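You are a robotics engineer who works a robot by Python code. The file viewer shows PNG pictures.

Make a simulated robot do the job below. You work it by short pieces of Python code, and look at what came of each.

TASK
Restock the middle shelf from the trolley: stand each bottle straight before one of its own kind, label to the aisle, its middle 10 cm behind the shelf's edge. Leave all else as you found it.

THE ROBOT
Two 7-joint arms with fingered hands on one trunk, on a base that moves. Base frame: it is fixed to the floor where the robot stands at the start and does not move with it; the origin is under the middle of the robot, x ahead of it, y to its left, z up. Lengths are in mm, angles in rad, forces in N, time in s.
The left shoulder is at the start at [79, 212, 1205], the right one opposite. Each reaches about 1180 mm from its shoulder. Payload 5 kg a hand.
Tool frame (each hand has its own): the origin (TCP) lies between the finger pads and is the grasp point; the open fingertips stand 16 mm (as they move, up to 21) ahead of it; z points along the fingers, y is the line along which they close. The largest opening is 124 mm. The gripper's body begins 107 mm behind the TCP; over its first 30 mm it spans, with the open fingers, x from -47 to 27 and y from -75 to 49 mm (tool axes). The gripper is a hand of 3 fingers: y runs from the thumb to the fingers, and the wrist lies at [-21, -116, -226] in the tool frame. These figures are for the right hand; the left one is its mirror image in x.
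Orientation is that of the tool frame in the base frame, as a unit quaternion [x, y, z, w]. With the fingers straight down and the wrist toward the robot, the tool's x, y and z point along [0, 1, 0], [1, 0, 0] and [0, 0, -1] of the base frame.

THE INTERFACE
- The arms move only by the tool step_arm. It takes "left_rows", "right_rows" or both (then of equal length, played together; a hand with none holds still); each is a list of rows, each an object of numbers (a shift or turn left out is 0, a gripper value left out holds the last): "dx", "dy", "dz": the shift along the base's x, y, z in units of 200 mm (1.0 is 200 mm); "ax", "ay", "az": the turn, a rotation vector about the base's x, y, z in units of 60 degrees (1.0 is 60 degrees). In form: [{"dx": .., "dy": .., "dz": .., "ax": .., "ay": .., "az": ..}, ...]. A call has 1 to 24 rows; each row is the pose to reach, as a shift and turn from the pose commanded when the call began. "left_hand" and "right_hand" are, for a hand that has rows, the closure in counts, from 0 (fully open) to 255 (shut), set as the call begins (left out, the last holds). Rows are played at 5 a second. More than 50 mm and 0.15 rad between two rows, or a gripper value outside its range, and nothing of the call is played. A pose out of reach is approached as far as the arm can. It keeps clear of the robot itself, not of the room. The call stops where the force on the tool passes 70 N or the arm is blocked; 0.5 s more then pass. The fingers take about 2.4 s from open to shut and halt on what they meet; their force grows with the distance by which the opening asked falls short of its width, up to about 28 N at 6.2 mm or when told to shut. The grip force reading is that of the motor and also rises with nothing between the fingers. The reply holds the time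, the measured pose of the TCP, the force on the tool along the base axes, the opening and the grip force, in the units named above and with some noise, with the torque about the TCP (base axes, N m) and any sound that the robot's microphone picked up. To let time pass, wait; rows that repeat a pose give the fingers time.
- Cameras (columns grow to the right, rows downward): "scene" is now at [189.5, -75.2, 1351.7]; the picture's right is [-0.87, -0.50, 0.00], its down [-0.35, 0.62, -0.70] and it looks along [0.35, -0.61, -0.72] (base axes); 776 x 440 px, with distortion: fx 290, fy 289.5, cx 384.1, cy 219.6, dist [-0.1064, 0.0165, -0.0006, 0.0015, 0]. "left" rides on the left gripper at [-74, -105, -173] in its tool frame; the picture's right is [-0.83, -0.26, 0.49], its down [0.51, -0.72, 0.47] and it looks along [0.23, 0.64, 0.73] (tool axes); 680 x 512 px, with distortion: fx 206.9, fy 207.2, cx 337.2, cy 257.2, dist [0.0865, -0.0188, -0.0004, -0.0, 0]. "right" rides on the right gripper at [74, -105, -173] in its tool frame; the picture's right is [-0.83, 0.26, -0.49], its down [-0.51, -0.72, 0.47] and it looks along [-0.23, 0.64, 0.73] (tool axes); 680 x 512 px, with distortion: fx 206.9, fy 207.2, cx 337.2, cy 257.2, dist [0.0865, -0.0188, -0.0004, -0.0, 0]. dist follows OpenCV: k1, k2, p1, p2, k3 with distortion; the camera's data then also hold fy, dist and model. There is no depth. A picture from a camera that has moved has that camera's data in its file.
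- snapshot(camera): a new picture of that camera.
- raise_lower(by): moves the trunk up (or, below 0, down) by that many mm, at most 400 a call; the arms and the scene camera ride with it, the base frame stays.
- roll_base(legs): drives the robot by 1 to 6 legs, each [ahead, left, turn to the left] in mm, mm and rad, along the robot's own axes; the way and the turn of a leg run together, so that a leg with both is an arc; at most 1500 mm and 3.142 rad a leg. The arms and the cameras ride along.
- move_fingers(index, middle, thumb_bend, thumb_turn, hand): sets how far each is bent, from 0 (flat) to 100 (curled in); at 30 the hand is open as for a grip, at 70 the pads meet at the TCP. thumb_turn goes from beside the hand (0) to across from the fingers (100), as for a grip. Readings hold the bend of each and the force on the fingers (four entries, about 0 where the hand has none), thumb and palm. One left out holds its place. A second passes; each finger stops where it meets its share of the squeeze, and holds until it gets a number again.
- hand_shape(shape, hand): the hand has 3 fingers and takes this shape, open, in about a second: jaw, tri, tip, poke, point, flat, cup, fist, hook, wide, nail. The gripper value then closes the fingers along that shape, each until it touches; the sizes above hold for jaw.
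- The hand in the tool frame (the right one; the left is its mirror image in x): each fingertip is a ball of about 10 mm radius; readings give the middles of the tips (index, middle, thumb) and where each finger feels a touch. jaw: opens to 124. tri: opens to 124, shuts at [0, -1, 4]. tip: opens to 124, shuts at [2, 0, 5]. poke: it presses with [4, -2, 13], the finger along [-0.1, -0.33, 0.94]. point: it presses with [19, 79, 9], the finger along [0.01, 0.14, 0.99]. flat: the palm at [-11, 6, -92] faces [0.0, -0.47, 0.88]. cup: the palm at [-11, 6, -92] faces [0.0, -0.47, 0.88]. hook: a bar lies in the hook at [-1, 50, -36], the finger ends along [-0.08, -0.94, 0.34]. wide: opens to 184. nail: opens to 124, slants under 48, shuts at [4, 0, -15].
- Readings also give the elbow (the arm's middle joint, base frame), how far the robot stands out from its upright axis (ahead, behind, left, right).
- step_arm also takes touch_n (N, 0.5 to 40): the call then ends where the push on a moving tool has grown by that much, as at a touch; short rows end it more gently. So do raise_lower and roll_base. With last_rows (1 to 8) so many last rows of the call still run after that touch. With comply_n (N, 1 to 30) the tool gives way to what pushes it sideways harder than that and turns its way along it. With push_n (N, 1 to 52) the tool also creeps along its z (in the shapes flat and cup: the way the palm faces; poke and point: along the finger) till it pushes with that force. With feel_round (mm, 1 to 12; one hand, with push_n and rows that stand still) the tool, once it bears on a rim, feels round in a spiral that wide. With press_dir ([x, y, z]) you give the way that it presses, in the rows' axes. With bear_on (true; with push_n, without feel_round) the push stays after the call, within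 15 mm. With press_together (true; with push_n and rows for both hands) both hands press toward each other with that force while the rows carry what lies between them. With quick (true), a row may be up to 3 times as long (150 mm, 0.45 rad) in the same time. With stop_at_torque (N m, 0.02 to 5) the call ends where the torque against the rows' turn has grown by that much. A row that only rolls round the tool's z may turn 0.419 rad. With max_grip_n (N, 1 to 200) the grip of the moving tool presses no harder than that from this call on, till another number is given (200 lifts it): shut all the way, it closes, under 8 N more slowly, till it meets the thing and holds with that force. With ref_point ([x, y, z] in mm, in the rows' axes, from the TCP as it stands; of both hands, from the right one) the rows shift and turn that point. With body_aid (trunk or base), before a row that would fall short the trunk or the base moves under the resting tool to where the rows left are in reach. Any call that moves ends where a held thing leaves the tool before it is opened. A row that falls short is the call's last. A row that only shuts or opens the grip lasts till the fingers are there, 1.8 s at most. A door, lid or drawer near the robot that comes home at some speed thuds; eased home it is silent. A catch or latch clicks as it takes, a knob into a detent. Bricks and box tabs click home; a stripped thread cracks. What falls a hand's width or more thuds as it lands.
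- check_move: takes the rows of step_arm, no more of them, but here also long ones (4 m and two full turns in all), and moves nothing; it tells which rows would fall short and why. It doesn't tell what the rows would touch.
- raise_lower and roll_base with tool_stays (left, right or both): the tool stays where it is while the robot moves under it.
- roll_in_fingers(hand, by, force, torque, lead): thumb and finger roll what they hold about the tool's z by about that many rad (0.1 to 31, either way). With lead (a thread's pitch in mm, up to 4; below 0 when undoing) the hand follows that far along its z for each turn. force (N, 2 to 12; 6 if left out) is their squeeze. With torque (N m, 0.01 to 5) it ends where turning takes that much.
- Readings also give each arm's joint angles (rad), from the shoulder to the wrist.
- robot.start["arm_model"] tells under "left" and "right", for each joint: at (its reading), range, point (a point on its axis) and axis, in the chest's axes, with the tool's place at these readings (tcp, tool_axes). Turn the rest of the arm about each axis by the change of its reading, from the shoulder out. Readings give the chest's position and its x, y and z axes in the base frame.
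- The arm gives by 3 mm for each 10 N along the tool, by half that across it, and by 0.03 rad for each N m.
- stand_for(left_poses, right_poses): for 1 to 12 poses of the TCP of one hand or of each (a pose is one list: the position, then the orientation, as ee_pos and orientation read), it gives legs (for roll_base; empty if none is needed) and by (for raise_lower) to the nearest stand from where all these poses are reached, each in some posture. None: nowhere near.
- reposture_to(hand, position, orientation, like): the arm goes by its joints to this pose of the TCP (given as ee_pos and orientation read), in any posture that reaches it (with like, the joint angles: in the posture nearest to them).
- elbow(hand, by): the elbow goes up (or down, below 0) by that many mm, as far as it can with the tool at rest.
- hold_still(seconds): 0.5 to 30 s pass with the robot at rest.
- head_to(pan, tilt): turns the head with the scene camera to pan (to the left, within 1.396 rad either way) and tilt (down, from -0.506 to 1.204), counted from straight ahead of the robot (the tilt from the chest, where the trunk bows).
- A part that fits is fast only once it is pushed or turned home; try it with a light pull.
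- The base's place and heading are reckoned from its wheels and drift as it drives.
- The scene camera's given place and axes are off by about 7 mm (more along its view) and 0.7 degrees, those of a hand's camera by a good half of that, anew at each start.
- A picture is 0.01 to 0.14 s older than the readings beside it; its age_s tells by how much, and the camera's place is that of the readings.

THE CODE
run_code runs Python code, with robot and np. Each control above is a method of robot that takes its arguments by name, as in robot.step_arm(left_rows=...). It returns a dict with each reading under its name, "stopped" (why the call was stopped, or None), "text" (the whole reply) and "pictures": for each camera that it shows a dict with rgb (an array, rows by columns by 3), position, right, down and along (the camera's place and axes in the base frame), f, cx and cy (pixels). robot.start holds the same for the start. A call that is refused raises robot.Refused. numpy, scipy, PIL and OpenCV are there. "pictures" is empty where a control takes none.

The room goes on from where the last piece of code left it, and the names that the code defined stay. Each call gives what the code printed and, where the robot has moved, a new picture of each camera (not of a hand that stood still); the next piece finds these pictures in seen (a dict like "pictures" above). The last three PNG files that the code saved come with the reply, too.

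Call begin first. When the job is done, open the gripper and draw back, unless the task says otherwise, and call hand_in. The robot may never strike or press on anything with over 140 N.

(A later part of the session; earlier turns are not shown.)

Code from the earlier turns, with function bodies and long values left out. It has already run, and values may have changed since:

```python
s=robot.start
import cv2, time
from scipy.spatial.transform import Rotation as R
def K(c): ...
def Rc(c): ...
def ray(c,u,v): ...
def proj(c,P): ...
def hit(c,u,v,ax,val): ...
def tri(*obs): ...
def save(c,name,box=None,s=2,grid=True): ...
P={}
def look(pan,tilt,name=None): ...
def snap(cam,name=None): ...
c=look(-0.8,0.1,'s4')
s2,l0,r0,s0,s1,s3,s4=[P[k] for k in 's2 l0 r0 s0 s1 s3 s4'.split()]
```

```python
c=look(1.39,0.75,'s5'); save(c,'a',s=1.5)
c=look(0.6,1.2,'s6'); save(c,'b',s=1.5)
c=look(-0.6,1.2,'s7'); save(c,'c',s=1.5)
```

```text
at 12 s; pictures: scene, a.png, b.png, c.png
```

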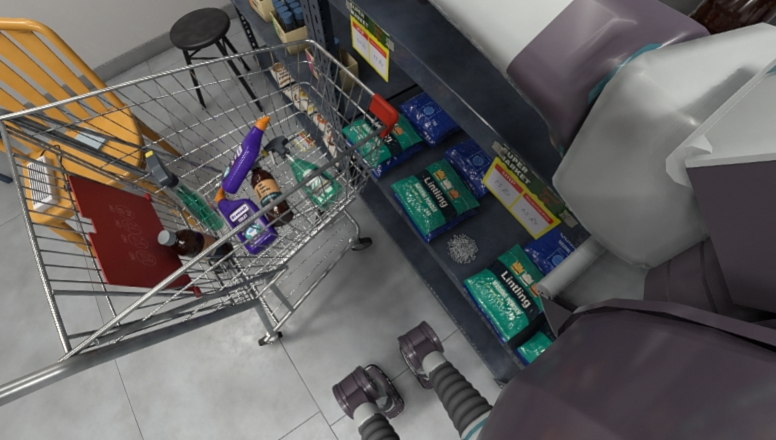

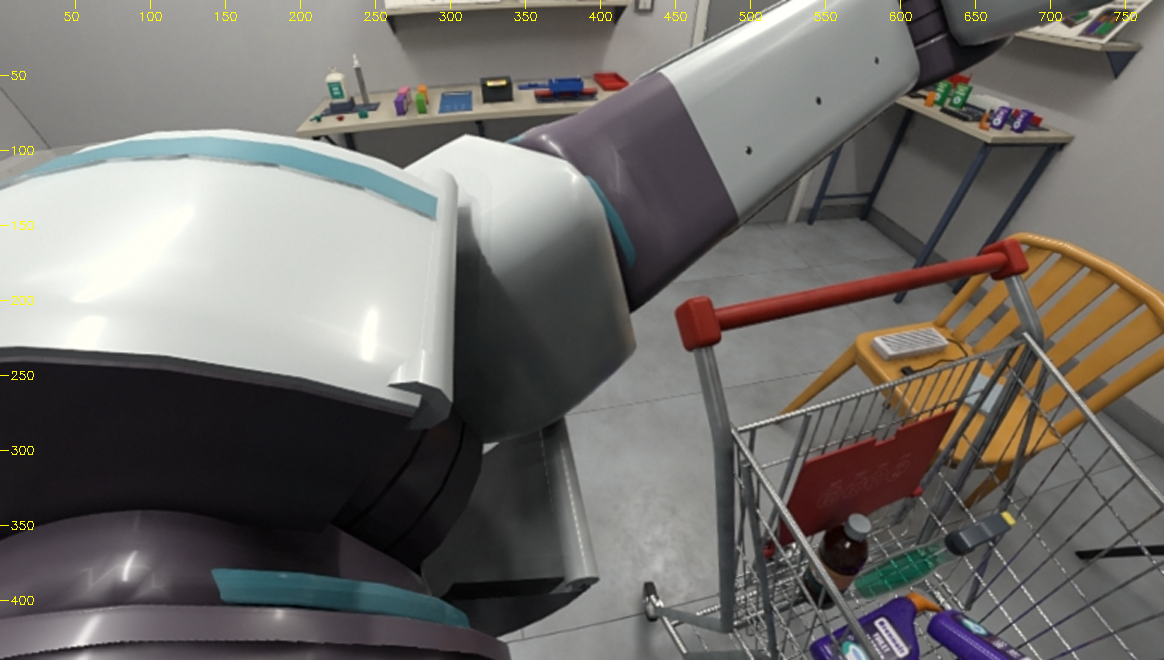

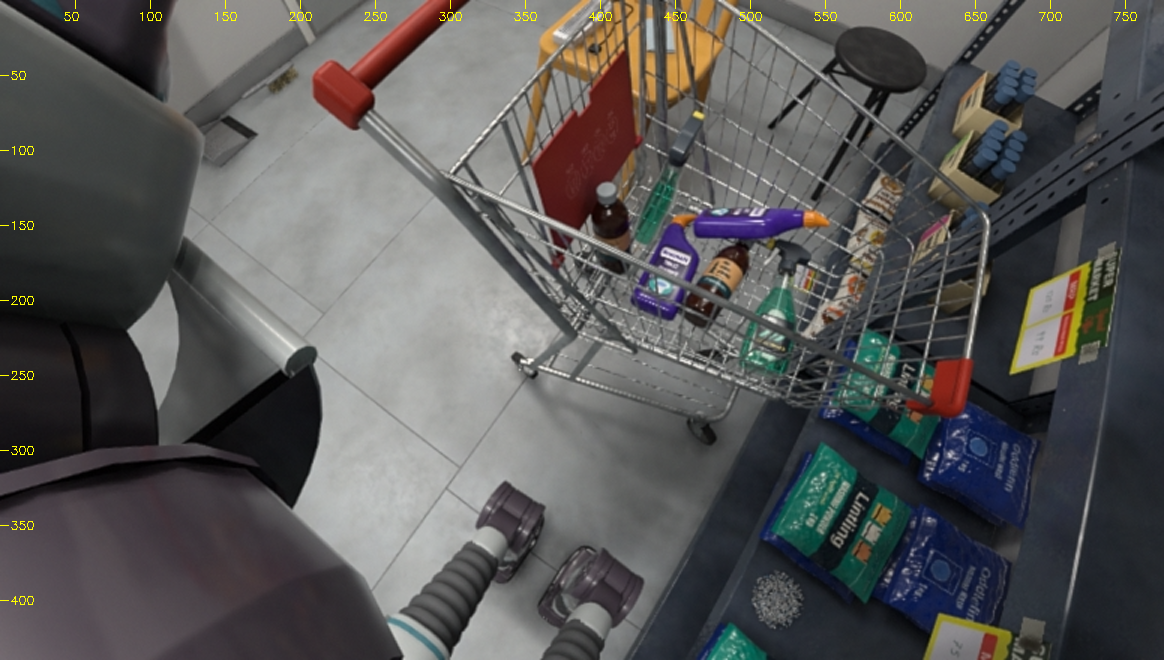

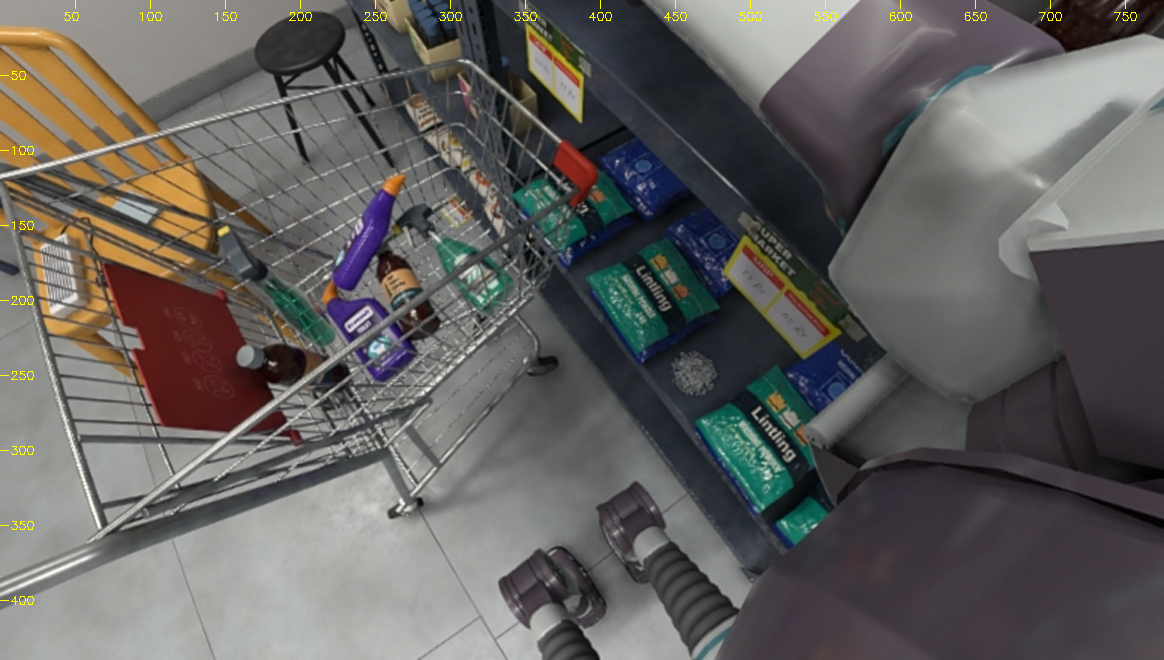

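```python
AM=s['arm_model']
ST={}
def upd(r):
    for k,v in r.items():
        if k not in('pictures','text'): ST[k]=v
    return r
upd(s)
def chest(st=None):
    st=st or ST
    return np.array(st['chest position'],float), np.array(st['chest axes'],float).T
def fk(h,q,ch=None):
    m=AM[h]; cp,cR=ch or chest()
    Rr=np.eye(3);t=np.zeros(3);pts=[];axs=[];Rs=[]
    for i in range(7):
        p=np.array(m['point'][i]);a=np.array(m['axis'][i]);a=a/np.linalg.norm(a)
        pts.append(cR@(Rr@p+t)+cp);axs.append(cR@Rr@a)
        Ri=cv2.Rodrigues(a*(q[i]-m['at'][i]))[0]
        t=Rr@(p-Ri@p)+t;Rr=Rr@Ri
    T=R.from_matrix(np.array(m['tool_axes']).T).as_matrix()
    return cR@(Rr@np.array(m['tcp'])+t)+cp, cR@Rr@T, np.array(pts),np.array(axs)
for h in('left','right'):
    p,Rm,pts,_=fk(h,ST[h+'_joint angles']);print(p,R.from_matrix(Rm).as_quat(),ST[h+'_ee_pos']);print(pts)
def brief(r,hs=('left','right')):
    print('t',r.get('time'),'stopped',r.get('stopped'),'base',r.get('robot x, y, heading'),'chest',r.get('chest position'),'trunk',r.get('trunk travel left (down, up)'))
    for h in hs:
        print(h,r[h+'_ee_pos'],r[h+'_orientation'],'F',r[h+'_force'],'T',r[h+'_ft_torque'],'gap',r[h+'_finger_gap'],'gf',r[h+'_grasp_force'],'ff',r[h+'_finger forces'],'\n   q',r[h+'_joint angles'],'elb',r[h+'_elbow'])
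r=upd(robot.roll_base(legs=[[0,250,0]])); print(r['text'])
c=look(-1.2,0.45,'s8'); save(c,'a')
c=look(-0.3,0.95,'s9'); save(c,'b')
snap('left','l1');snap('right','r1')
```

```text
[ 509.166   -2.663 1265.349] [ 0.706  0.708 -0.    -0.   ] [508.6, -2.3, 1265.9]
[[  78.874  127.4   1204.592]
 [  78.874  211.2   1204.592]
 [ 199.333  282.342 1236.897]
 [ 490.863  420.746 1332.987]
 [ 480.205  290.055 1396.577]
 [ 393.468   18.422 1490.946]
 [ 426.544   18.483 1446.995]]
[ 786.038  -17.927 1219.033] [0.707 0.707 0.    0.   ] [786.6, -16.5, 1218.1]
[[  78.874 -128.5   1204.592]
 [  78.874 -212.2   1204.592]
 [ 213.101 -255.364 1177.78 ]
 [ 538.684 -332.593 1139.632]
 [ 604.546 -243.926 1234.853]
 [ 670.115  -39.12  1444.536]
 [ 703.216  -39.14  1400.604]]
time: 15.1
left_ee_pos: [508.0, 245.9, 1265.2]
left_orientation: [0.708, 0.707, 0.0, 0.001]
left_force: [-0.3, -0.5, 1.3]
left_ft_torque: [0.01, 0.0, -0.01]
left_finger_gap: 123.8
left_grasp_force: 0.1
left_shape: jaw
left_bend: [30.0, 30.0, 30.0, 97.0]
left_finger forces: [0.0, 0.0, 0.0, 0.0, 0.0, 0.0]
left_fingertips: [[-10.0, 71.5, 3.9], [16.1, 70.9, 4.8], [0.1, -72.2, 1.4]]
left_joint angles: [2.351, 0.518, -1.068, 2.239, 1.484, -2.011, 1.62]
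left_elbow: [489.9, 669.0, 1333.7]
right_ee_pos: [785.2, 229.6, 1219.5]
right_orientation: [0.708, 0.707, 0.0, 0.0]
right_force: [0.3, 0.0, -0.5]
right_ft_torque: [-0.03, 0.02, -0.01]
right_finger_gap: 123.6
right_grasp_force: 0.1
right_shape: jaw
right_bend: [30.0, 30.0, 30.0, 97.0]
right_finger forces: [0.1, 0.0, 0.0, 0.0, 0.0, 0.0]
right_fingertips: [[9.2, 71.1, 4.6], [-16.0, 72.5, 5.3], [0.3, -71.6, 1.9]]
right_joint angles: [1.892, 0.305, -0.747, 1.702, 0.749, -2.011, 0.853]
right_elbow: [537.1, -83.4, 1143.3]
trunk travel left (down, up): [-400.0, 163.0]
robot x, y, heading: [1.4, 250.4, -0.002]
stands out: [882.0, 271.0, 509.0, 422.0]
chest position: [61.9, 249.1, 1215.8]
chest axes: [[0.8687, -0.0017, -0.4954], [0.0022, 1.0, 0.0005], [0.4954, -0.0015, 0.8687]]
head pan, tilt: [-0.602, 1.199]
at 18 s; pictures: scene, right, left, a.png, b.png
```

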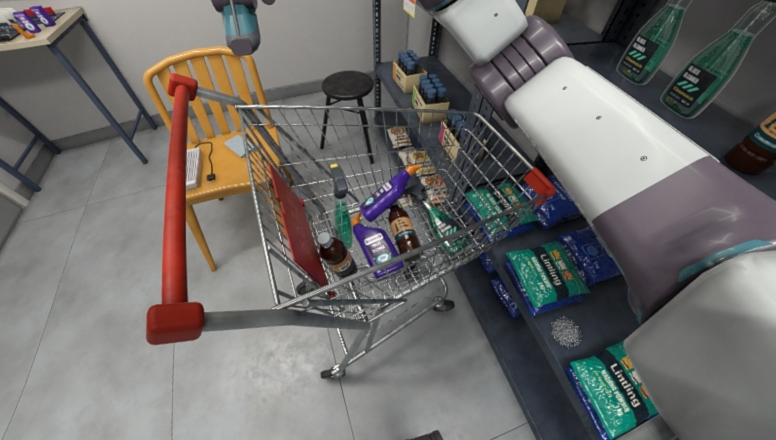

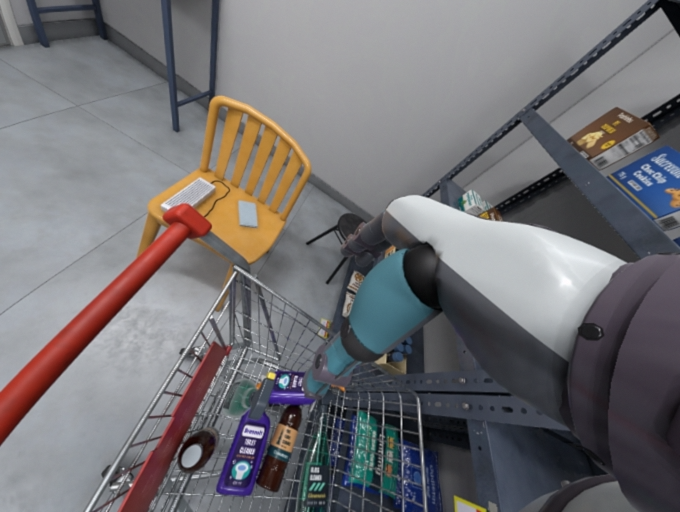

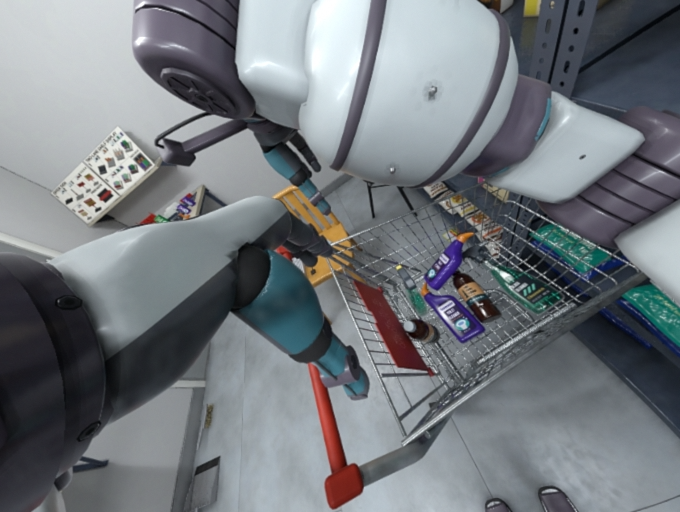

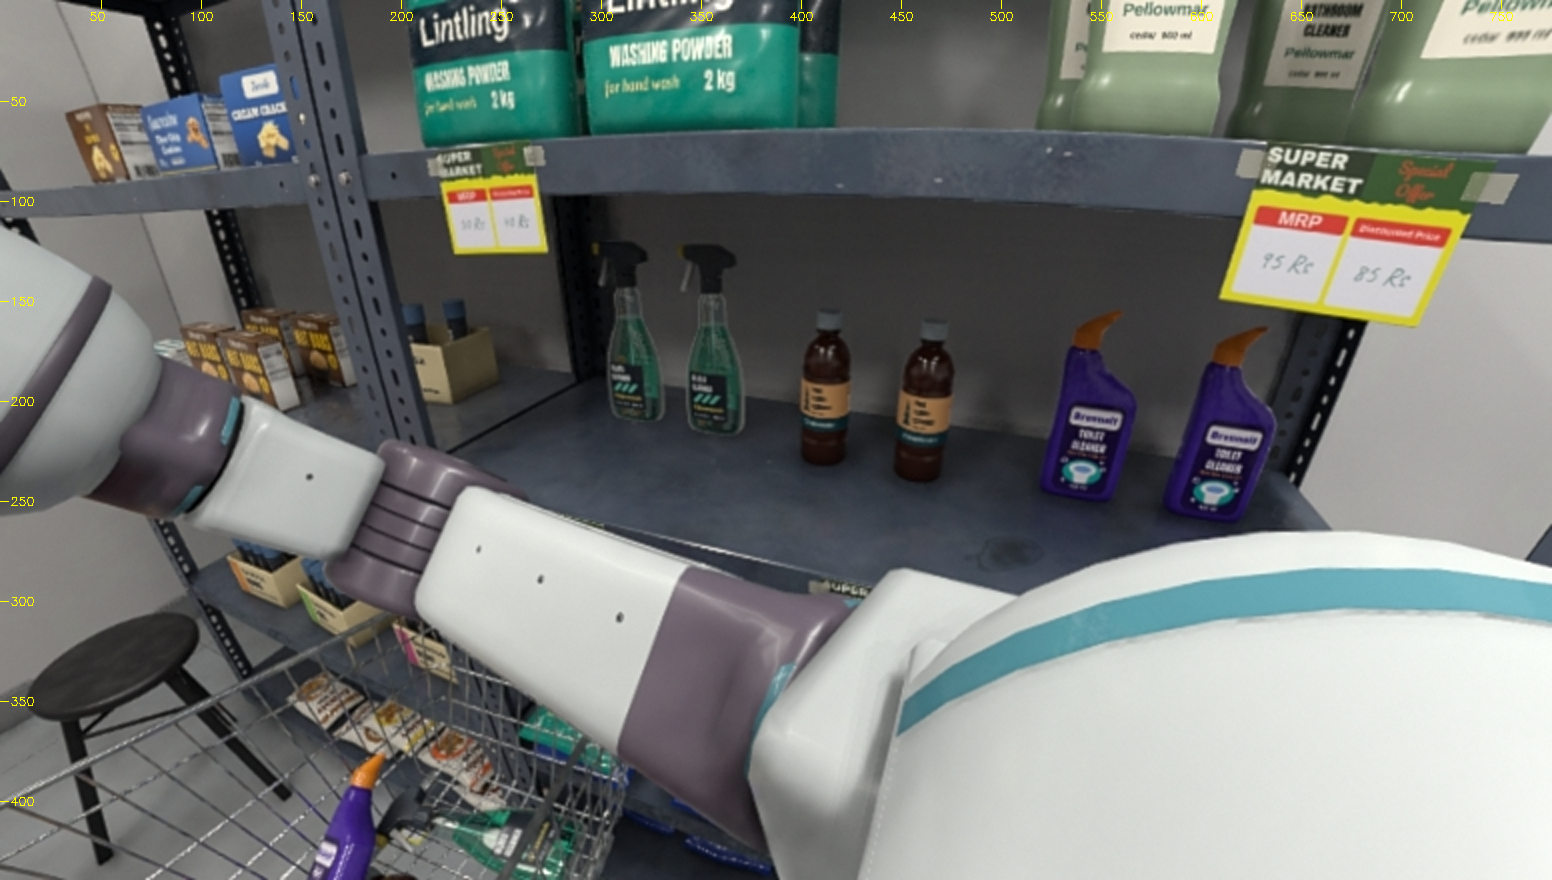

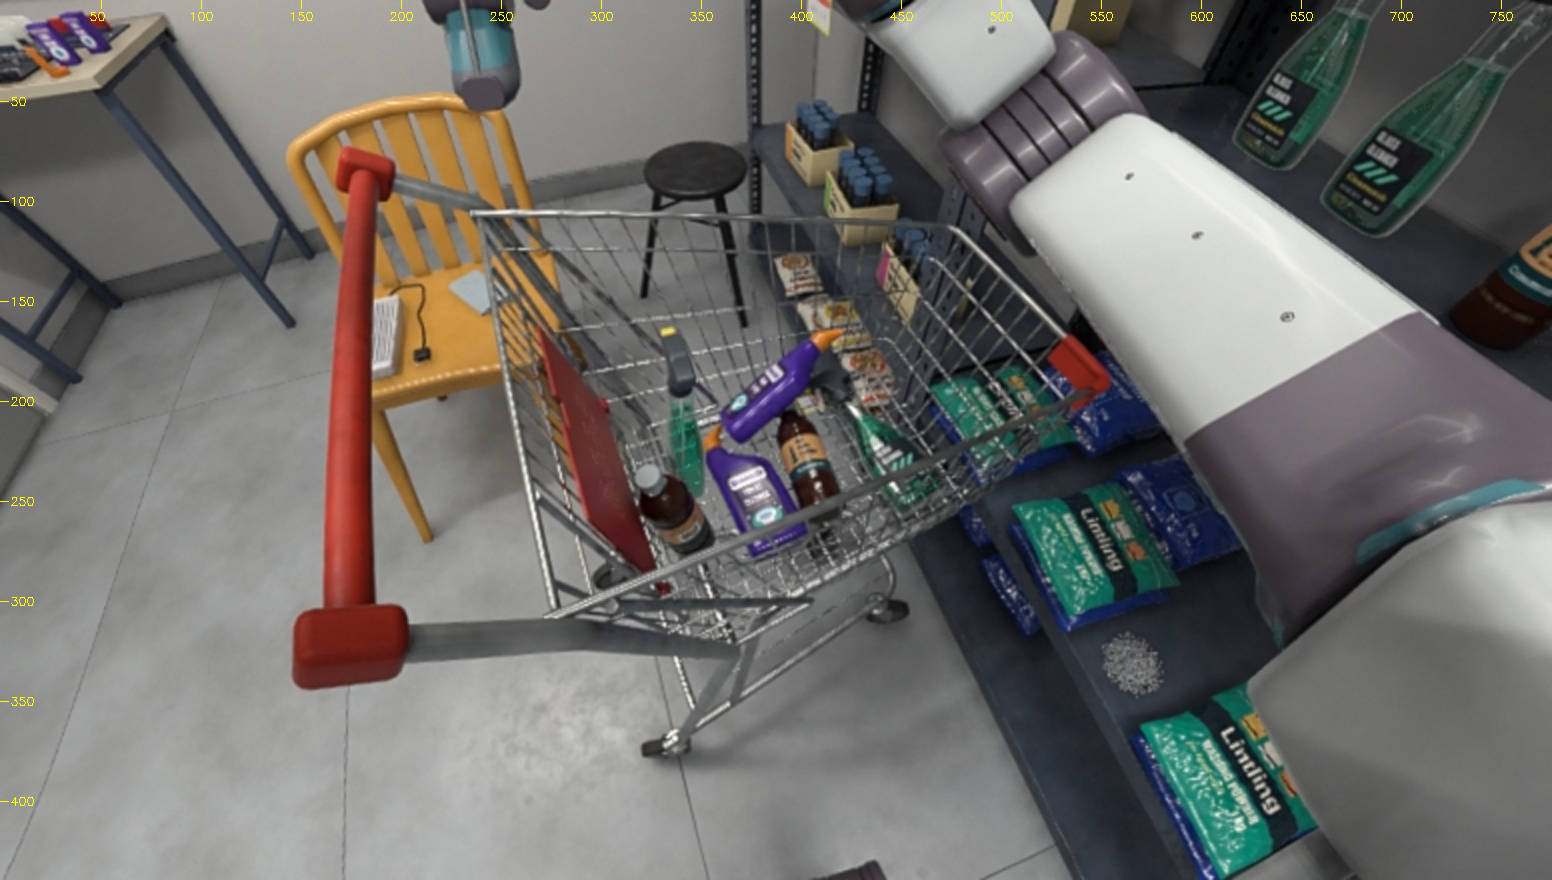

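```python
s8,s9,l1,r1=[P[k] for k in 's8 s9 l1 r1'.split()]
save(s8,'a',(280,100,680,290),4)
save(s3,'b',(140,200,640,400),3.2)
print('g1 nozzle',tri((s8,297,123),(s3,163,229),(s4,374,250)))
print('g2 nozzle',tri((s8,341,125),(s3,215,232),(s4,420,258)))
print('b1 cap',tri((s8,414,156),(s3,315,274),(s4,517,316),(s0,432,58)))
print('b2 cap',tri((s8,467,161),(s3,388,278),(s4,610,338),(s0,514,72)))
print('p1 tip',tri((s8,561,156),(s3,513,267),(s0,682,84)))
print('p2 tip',tri((s8,633,164),(s3,607,270)))
print('g2 base',tri((s8,358,217),(s3,249,355),(s9,686,118)))
print('b1 base',tri((s8,411,231),(s3,321,381),(s9,747,174)))
print('tagL br',tri((s8,273,126),(s3,51,258),(s1,629,138),(s4,311,266)))
print('tagL bl',tri((s8,227,126),(s1,572,123),(s4,271,256)))
print('tagR bl',tri((s8,610,149),(s3,622,306)))
print('tagR top',tri((s8,635,72),(s3,652,164)))
print('scratch',tri((s8,419,92),(s3,260,213),(s4,511,256)),tri((s8,468,97),(s3,347,207),(s4,621,262)))
print('handle near',tri((s9,175,322),(s2,57,268),(l1,344,485)),'far',tri((s9,182,86),(s2,185,66),(r1,187,220)))
print('rear near',tri((s9,277,308),(s2,163,283),(l1,405,440)),'far',tri((s9,241,106),(s2,233,91),(r1,236,268)))
print('front near',tri((s9,551,190),(s2,526,243),(l0,548,297)),'far',tri((s9,476,114),(s2,480,139),(r1,415,394)))
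print('wheel',tri((s9,331,374),(s2,293,360)),tri((s9,444,305),(s2,422,330)))
```

```text
g1 nozzle (array([ 730.397, -564.554, 1274.69 ]), array([4.682, 1.461, 3.226]))
g2 nozzle (array([ 576.486, -549.487, 1279.269]), array([1.287, 0.941, 1.632]))
b1 cap (array([ 370.508, -546.105, 1213.043]), array([1.203, 0.996, 1.62 , 0.878]))
b2 cap (array([ 239.893, -549.486, 1214.069]), array([1.7  , 1.715, 3.858, 1.325]))
p1 tip (array([  39.359, -552.417, 1245.197]), array([0.779, 2.468, 1.725]))
p2 tip (array([-114.082, -570.581, 1241.328]), array([0.626, 0.626]))
g2 base (array([ 503.937, -509.991, 1038.224]), array([12.352,  8.235, 15.636]))
b1 base (array([ 346.629, -489.996, 1030.739]), array([ 8.884,  5.299, 12.63 ]))
tagL br (array([ 575.661, -290.066, 1311.778]), array([3.517, 1.349, 4.15 , 0.914]))
tagL bl (array([ 693.845, -285.619, 1308.297]), array([4.449, 5.998, 2.428]))
tagR bl (array([  29.992, -300.69 , 1310.934]), array([0.587, 0.587]))
tagR top (array([  22.107, -308.555, 1409.837]), array([0.202, 0.202]))
scratch (array([ 297.015, -291.968, 1370.909]), array([2.595, 0.488, 2.296])) (array([ 228.115, -303.217, 1372.045]), array([5.21 , 3.921, 3.719]))
handle near (array([ 361.54 ,  413.775, 1042.853]), array([1.76 , 5.941, 7.58 ])) far (array([ 884.615,  466.118, 1041.614]), array([2.327, 5.531, 7.39 ]))
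rear near (array([382.397, 326.225, 958.81 ]), array([0.854, 4.154, 4.513])) far (array([880.439, 368.874, 971.947]), array([2.639, 6.839, 5.351]))
front near (array([ 529.477, -296.476,  829.012]), array([2.536, 0.274, 2.383])) far (array([ 865.824, -265.839,  825.376]), array([3.198, 1.887, 2.78 ]))
wheel (array([431.287, 391.598,  16.026]), array([2.265, 2.265])) (array([ 553.471, -162.059,   65.847]), array([2.762, 2.762]))
at 18 s; pictures: a.png, b.png
```

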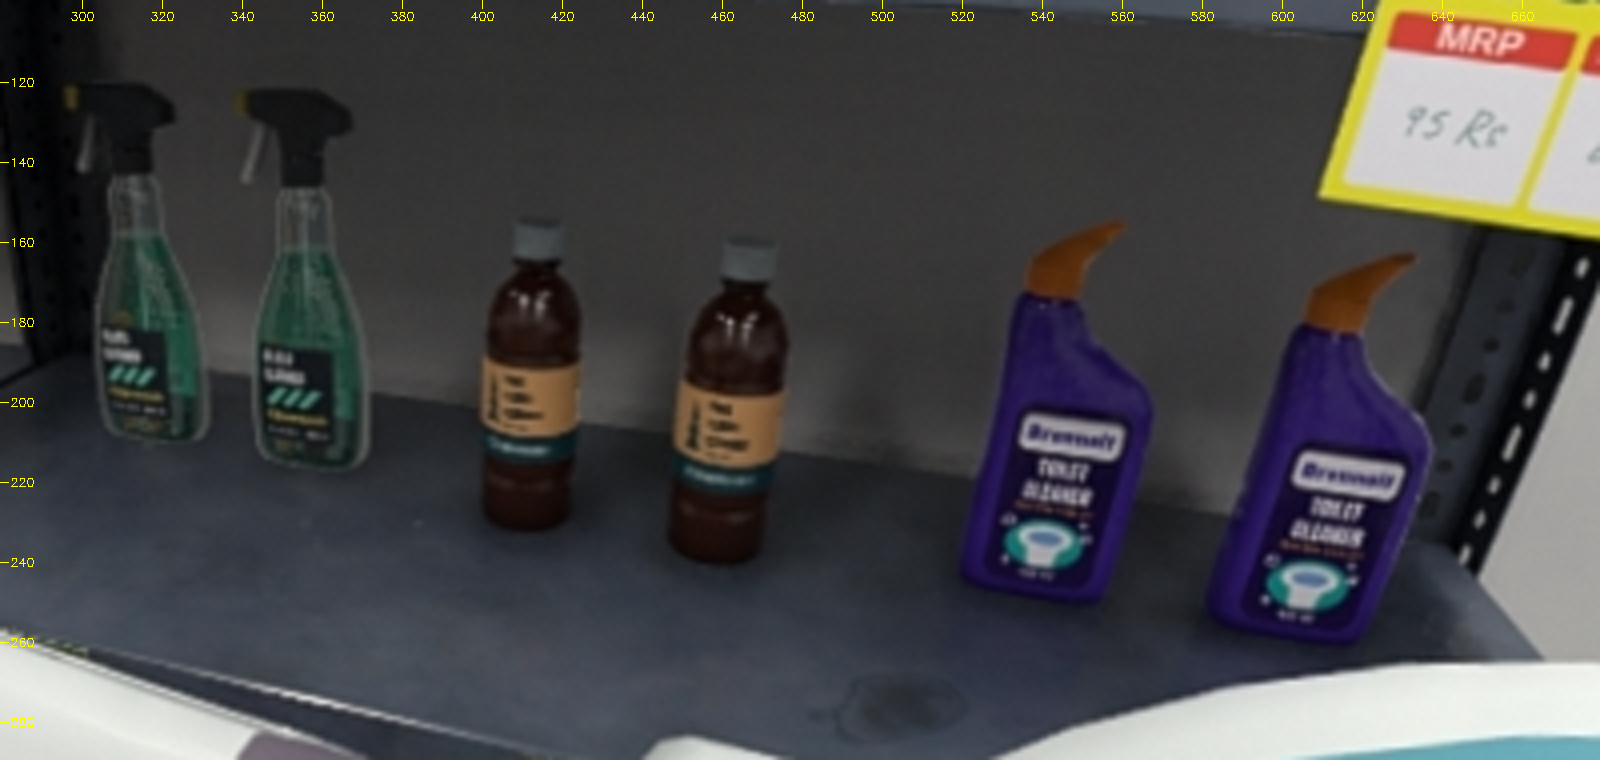

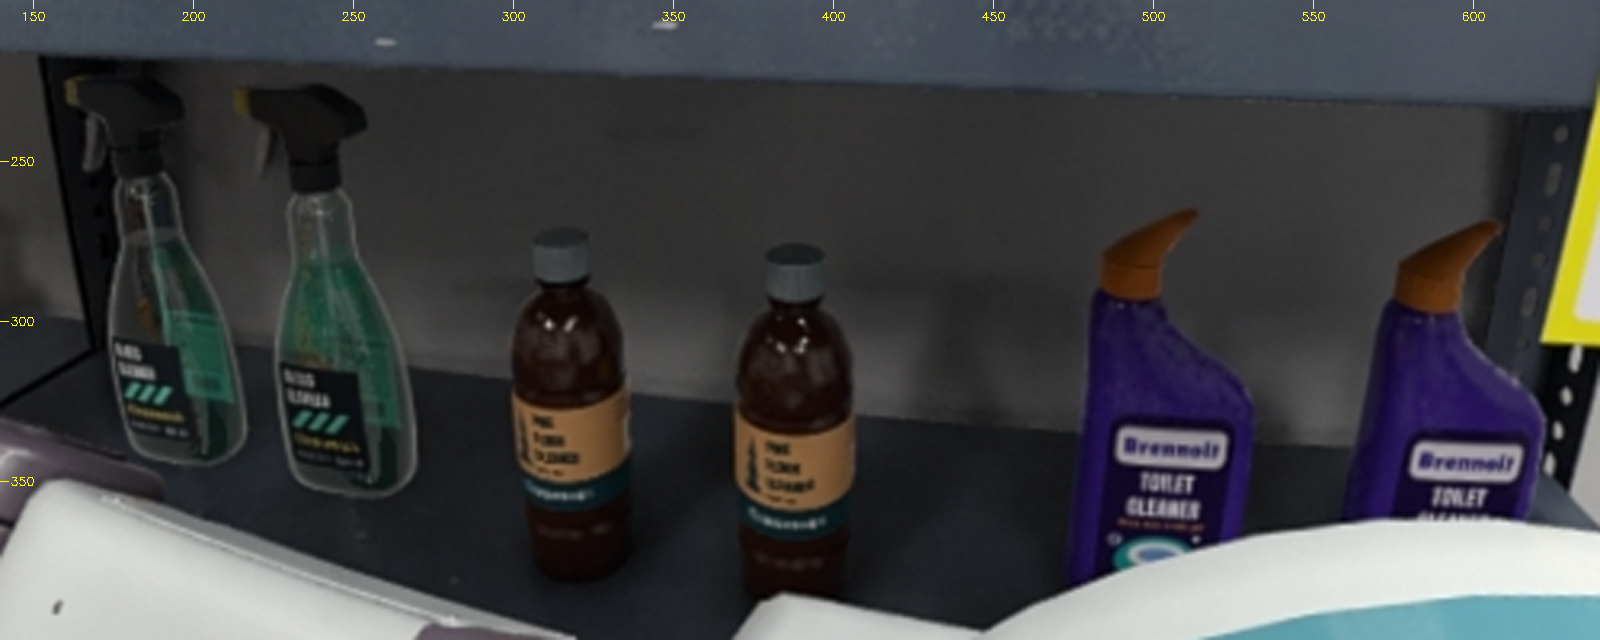

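```python
save(s9,'a',(260,100,560,340),5)
save(r1,'b',(130,310,450,512),5)
save(l1,'c',(330,180,660,450),4.5)
```

```text
at 18 s; pictures: a.png, b.png, c.png
```

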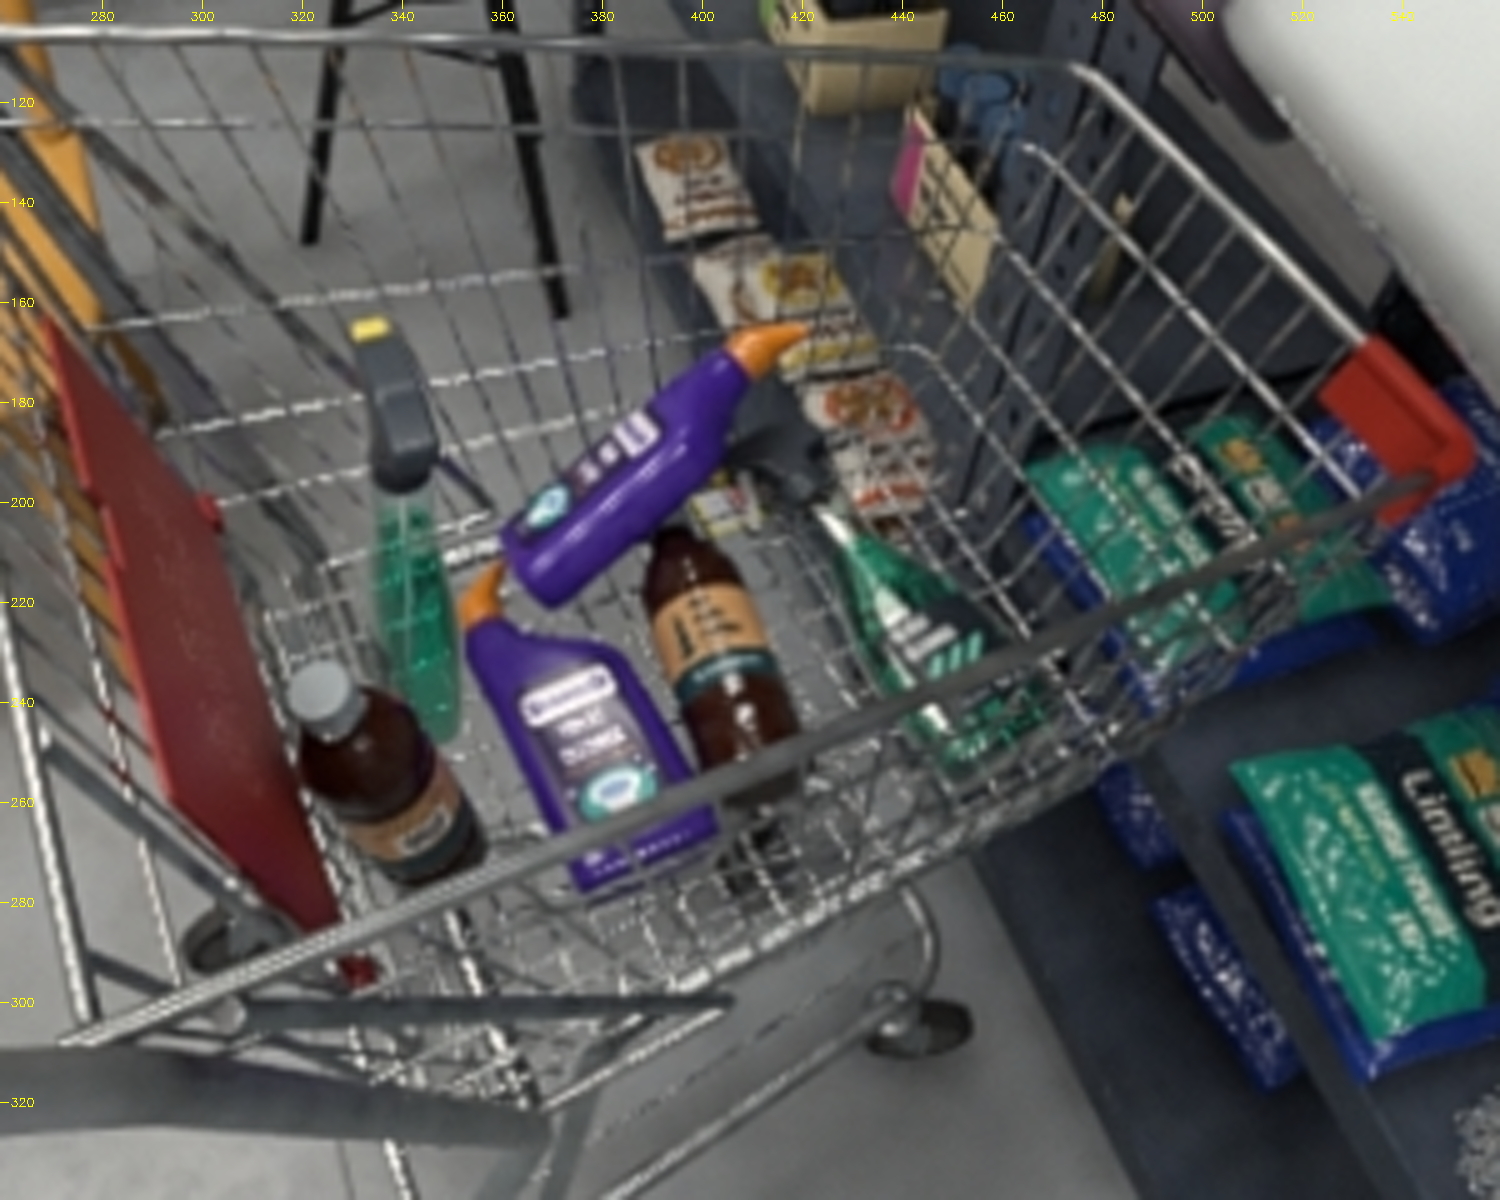

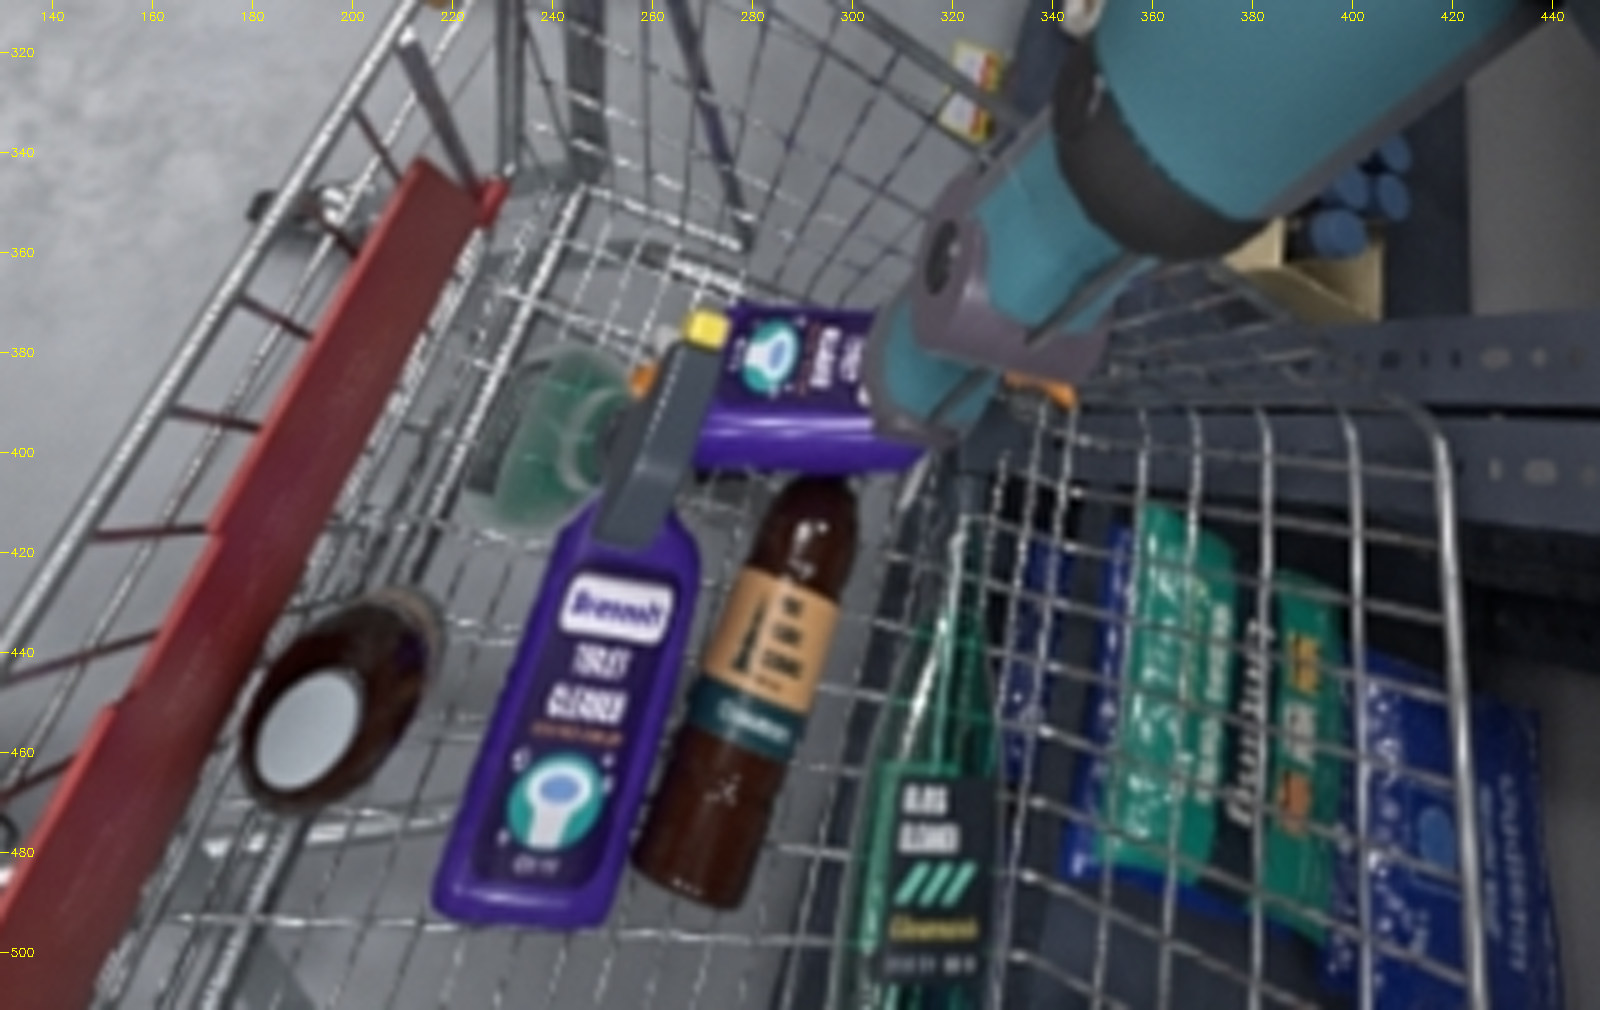

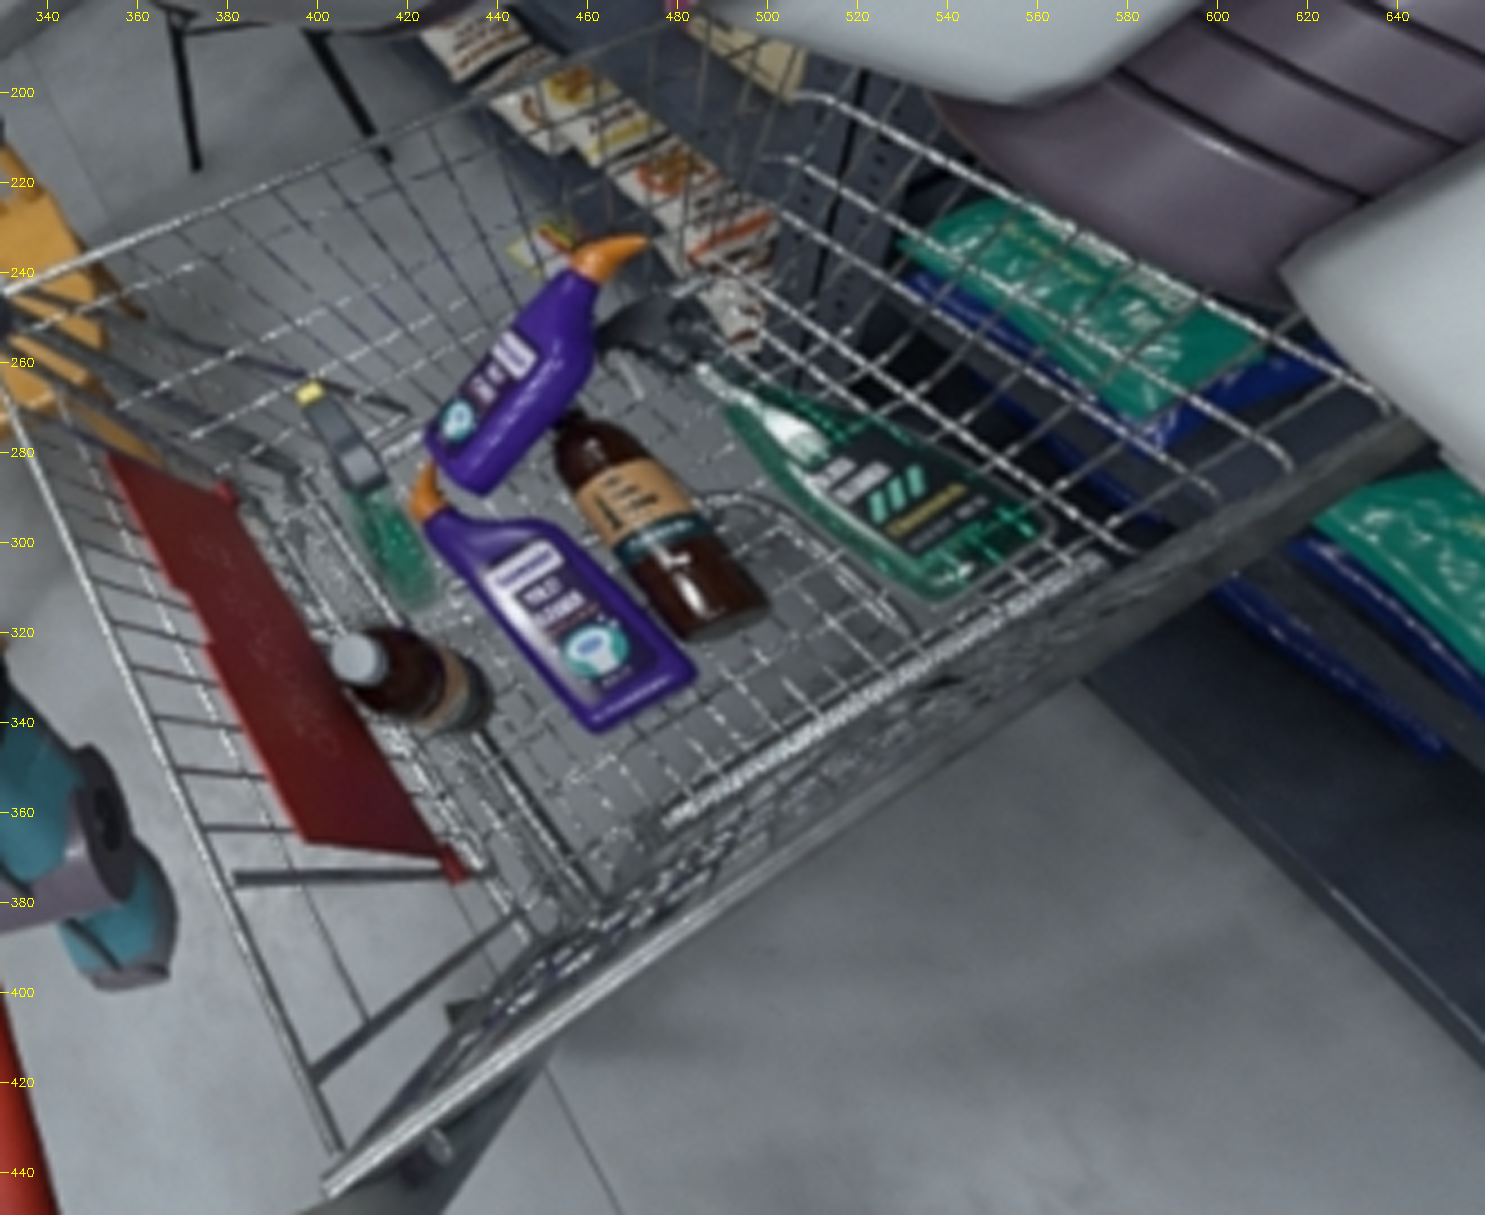

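```python
T=lambda n,*o: print(n,*[x.round(0) for x in tri(*o)])
T('floor rear far',(r0,170,318),(r1,246,348),(s9,323,213),(l1,397,285))
T('floor rear near',(s2,308,321),(s9,366,321),(l1,464,380))
T('floor front near',(l0,483,335),(l1,574,303),(r0,243,498))
T('floor front far',(l0,426,272),(l1,490,241),(s2,434,205))
T('P1 corner L',(r1,218,492),(l1,462,340),(s9,376,276),(s2,331,284),(r0,102,462),(l0,393,368))
T('P1 corner R',(r1,250,493),(l1,483,329),(s9,402,266),(s2,358,282),(r0,144,466),(l0,411,358))
T('P1 logo',(r1,241,468),(l1,461,323),(s9,384,257),(r0,138,439))
T('P1 brand',(r1,253,431),(l1,445,306),(s9,374,238),(r0,158,401),(s2,342,244),(l0,384,334))
T('P2 logo',(r1,285,380),(l1,431,272),(s9,369,200),(r0,207,349),(s2,352,205),(l0,374,302))
T('P2 brand',(l1,443,259),(s9,387,186),(r0,232,351),(s2,372,196))
T('P2 tip',(r1,344,390),(l1,472,233),(s9,421,166),(r0,274,360),(s2,411,183),(l0,405,268))
T('P2 neck',(l1,459,240),(s9,407,172),(r0,262,350),(s2,397,186),(l0,397,273))
T('G2 nozzle',(r1,271,375),(l1,398,267),(s9,334,165),(r0,154,330),(s2,308,164),(l0,334,301))
T('G2 back',(r1,254,418),(l1,411,286),(s9,340,195),(r0,122,375),(s2,308,194),(l0,343,322))
T('B2 cap',(r1,191,455),(l1,408,326),(s9,324,237),(r0,38,413),(s2,278,230))
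T('B1 brand',(r1,280,454),(l1,475,298),(s9,406,233),(r0,188,424),(s2,373,246),(l0,407,328))
T('G1 stripes',(r1,316,486),(l1,528,289),(s9,451,230),(r0,229,459),(l0,446,323))
```

```text
floor rear far [844. 238. 554.] [ 3.  0. 10.  7.]
floor rear near [452. 203. 551.] [6. 2. 8.]
floor front near [ 543. -180.  574.] [5. 6. 5.]
floor front far [ 817. -153.  592.] [ 7.  7. 10.]
P1 corner L [547. 139. 598.] [ 5.  5.  7. 11.  1.  7.]
P1 corner R [555.  64. 595.] [ 6.  2.  4. 13.  2.  5.]
P1 logo [593. 107. 609.] [1. 1. 3. 2.]
P1 brand [661. 118. 611.] [2. 1. 1. 1. 7. 5.]
P2 logo [788.  94. 634.] [4. 5. 4. 4. 8. 1.]
P2 brand [801.  33. 661.] [3. 3. 5. 6.]
P2 tip [816. -84. 705.] [2. 3. 2. 3. 5. 3.]
P2 neck [832. -45. 673.] [5. 2. 1. 7. 3.]
G2 nozzle [759. 185. 836.] [2. 3. 2. 2. 8. 5.]
G2 back [686. 182. 811.] [ 8.  6. 11.  4.  7.  6.]
B2 cap [607. 251. 763.] [4. 2. 2. 4. 7.]
B1 brand [639.  28. 632.] [2. 1. 1. 1. 5. 6.]
G1 stripes [604. -99. 637.] [1. 3. 2. 1. 2.]
at 18 s; pictures: none, as the robot has not moved
```

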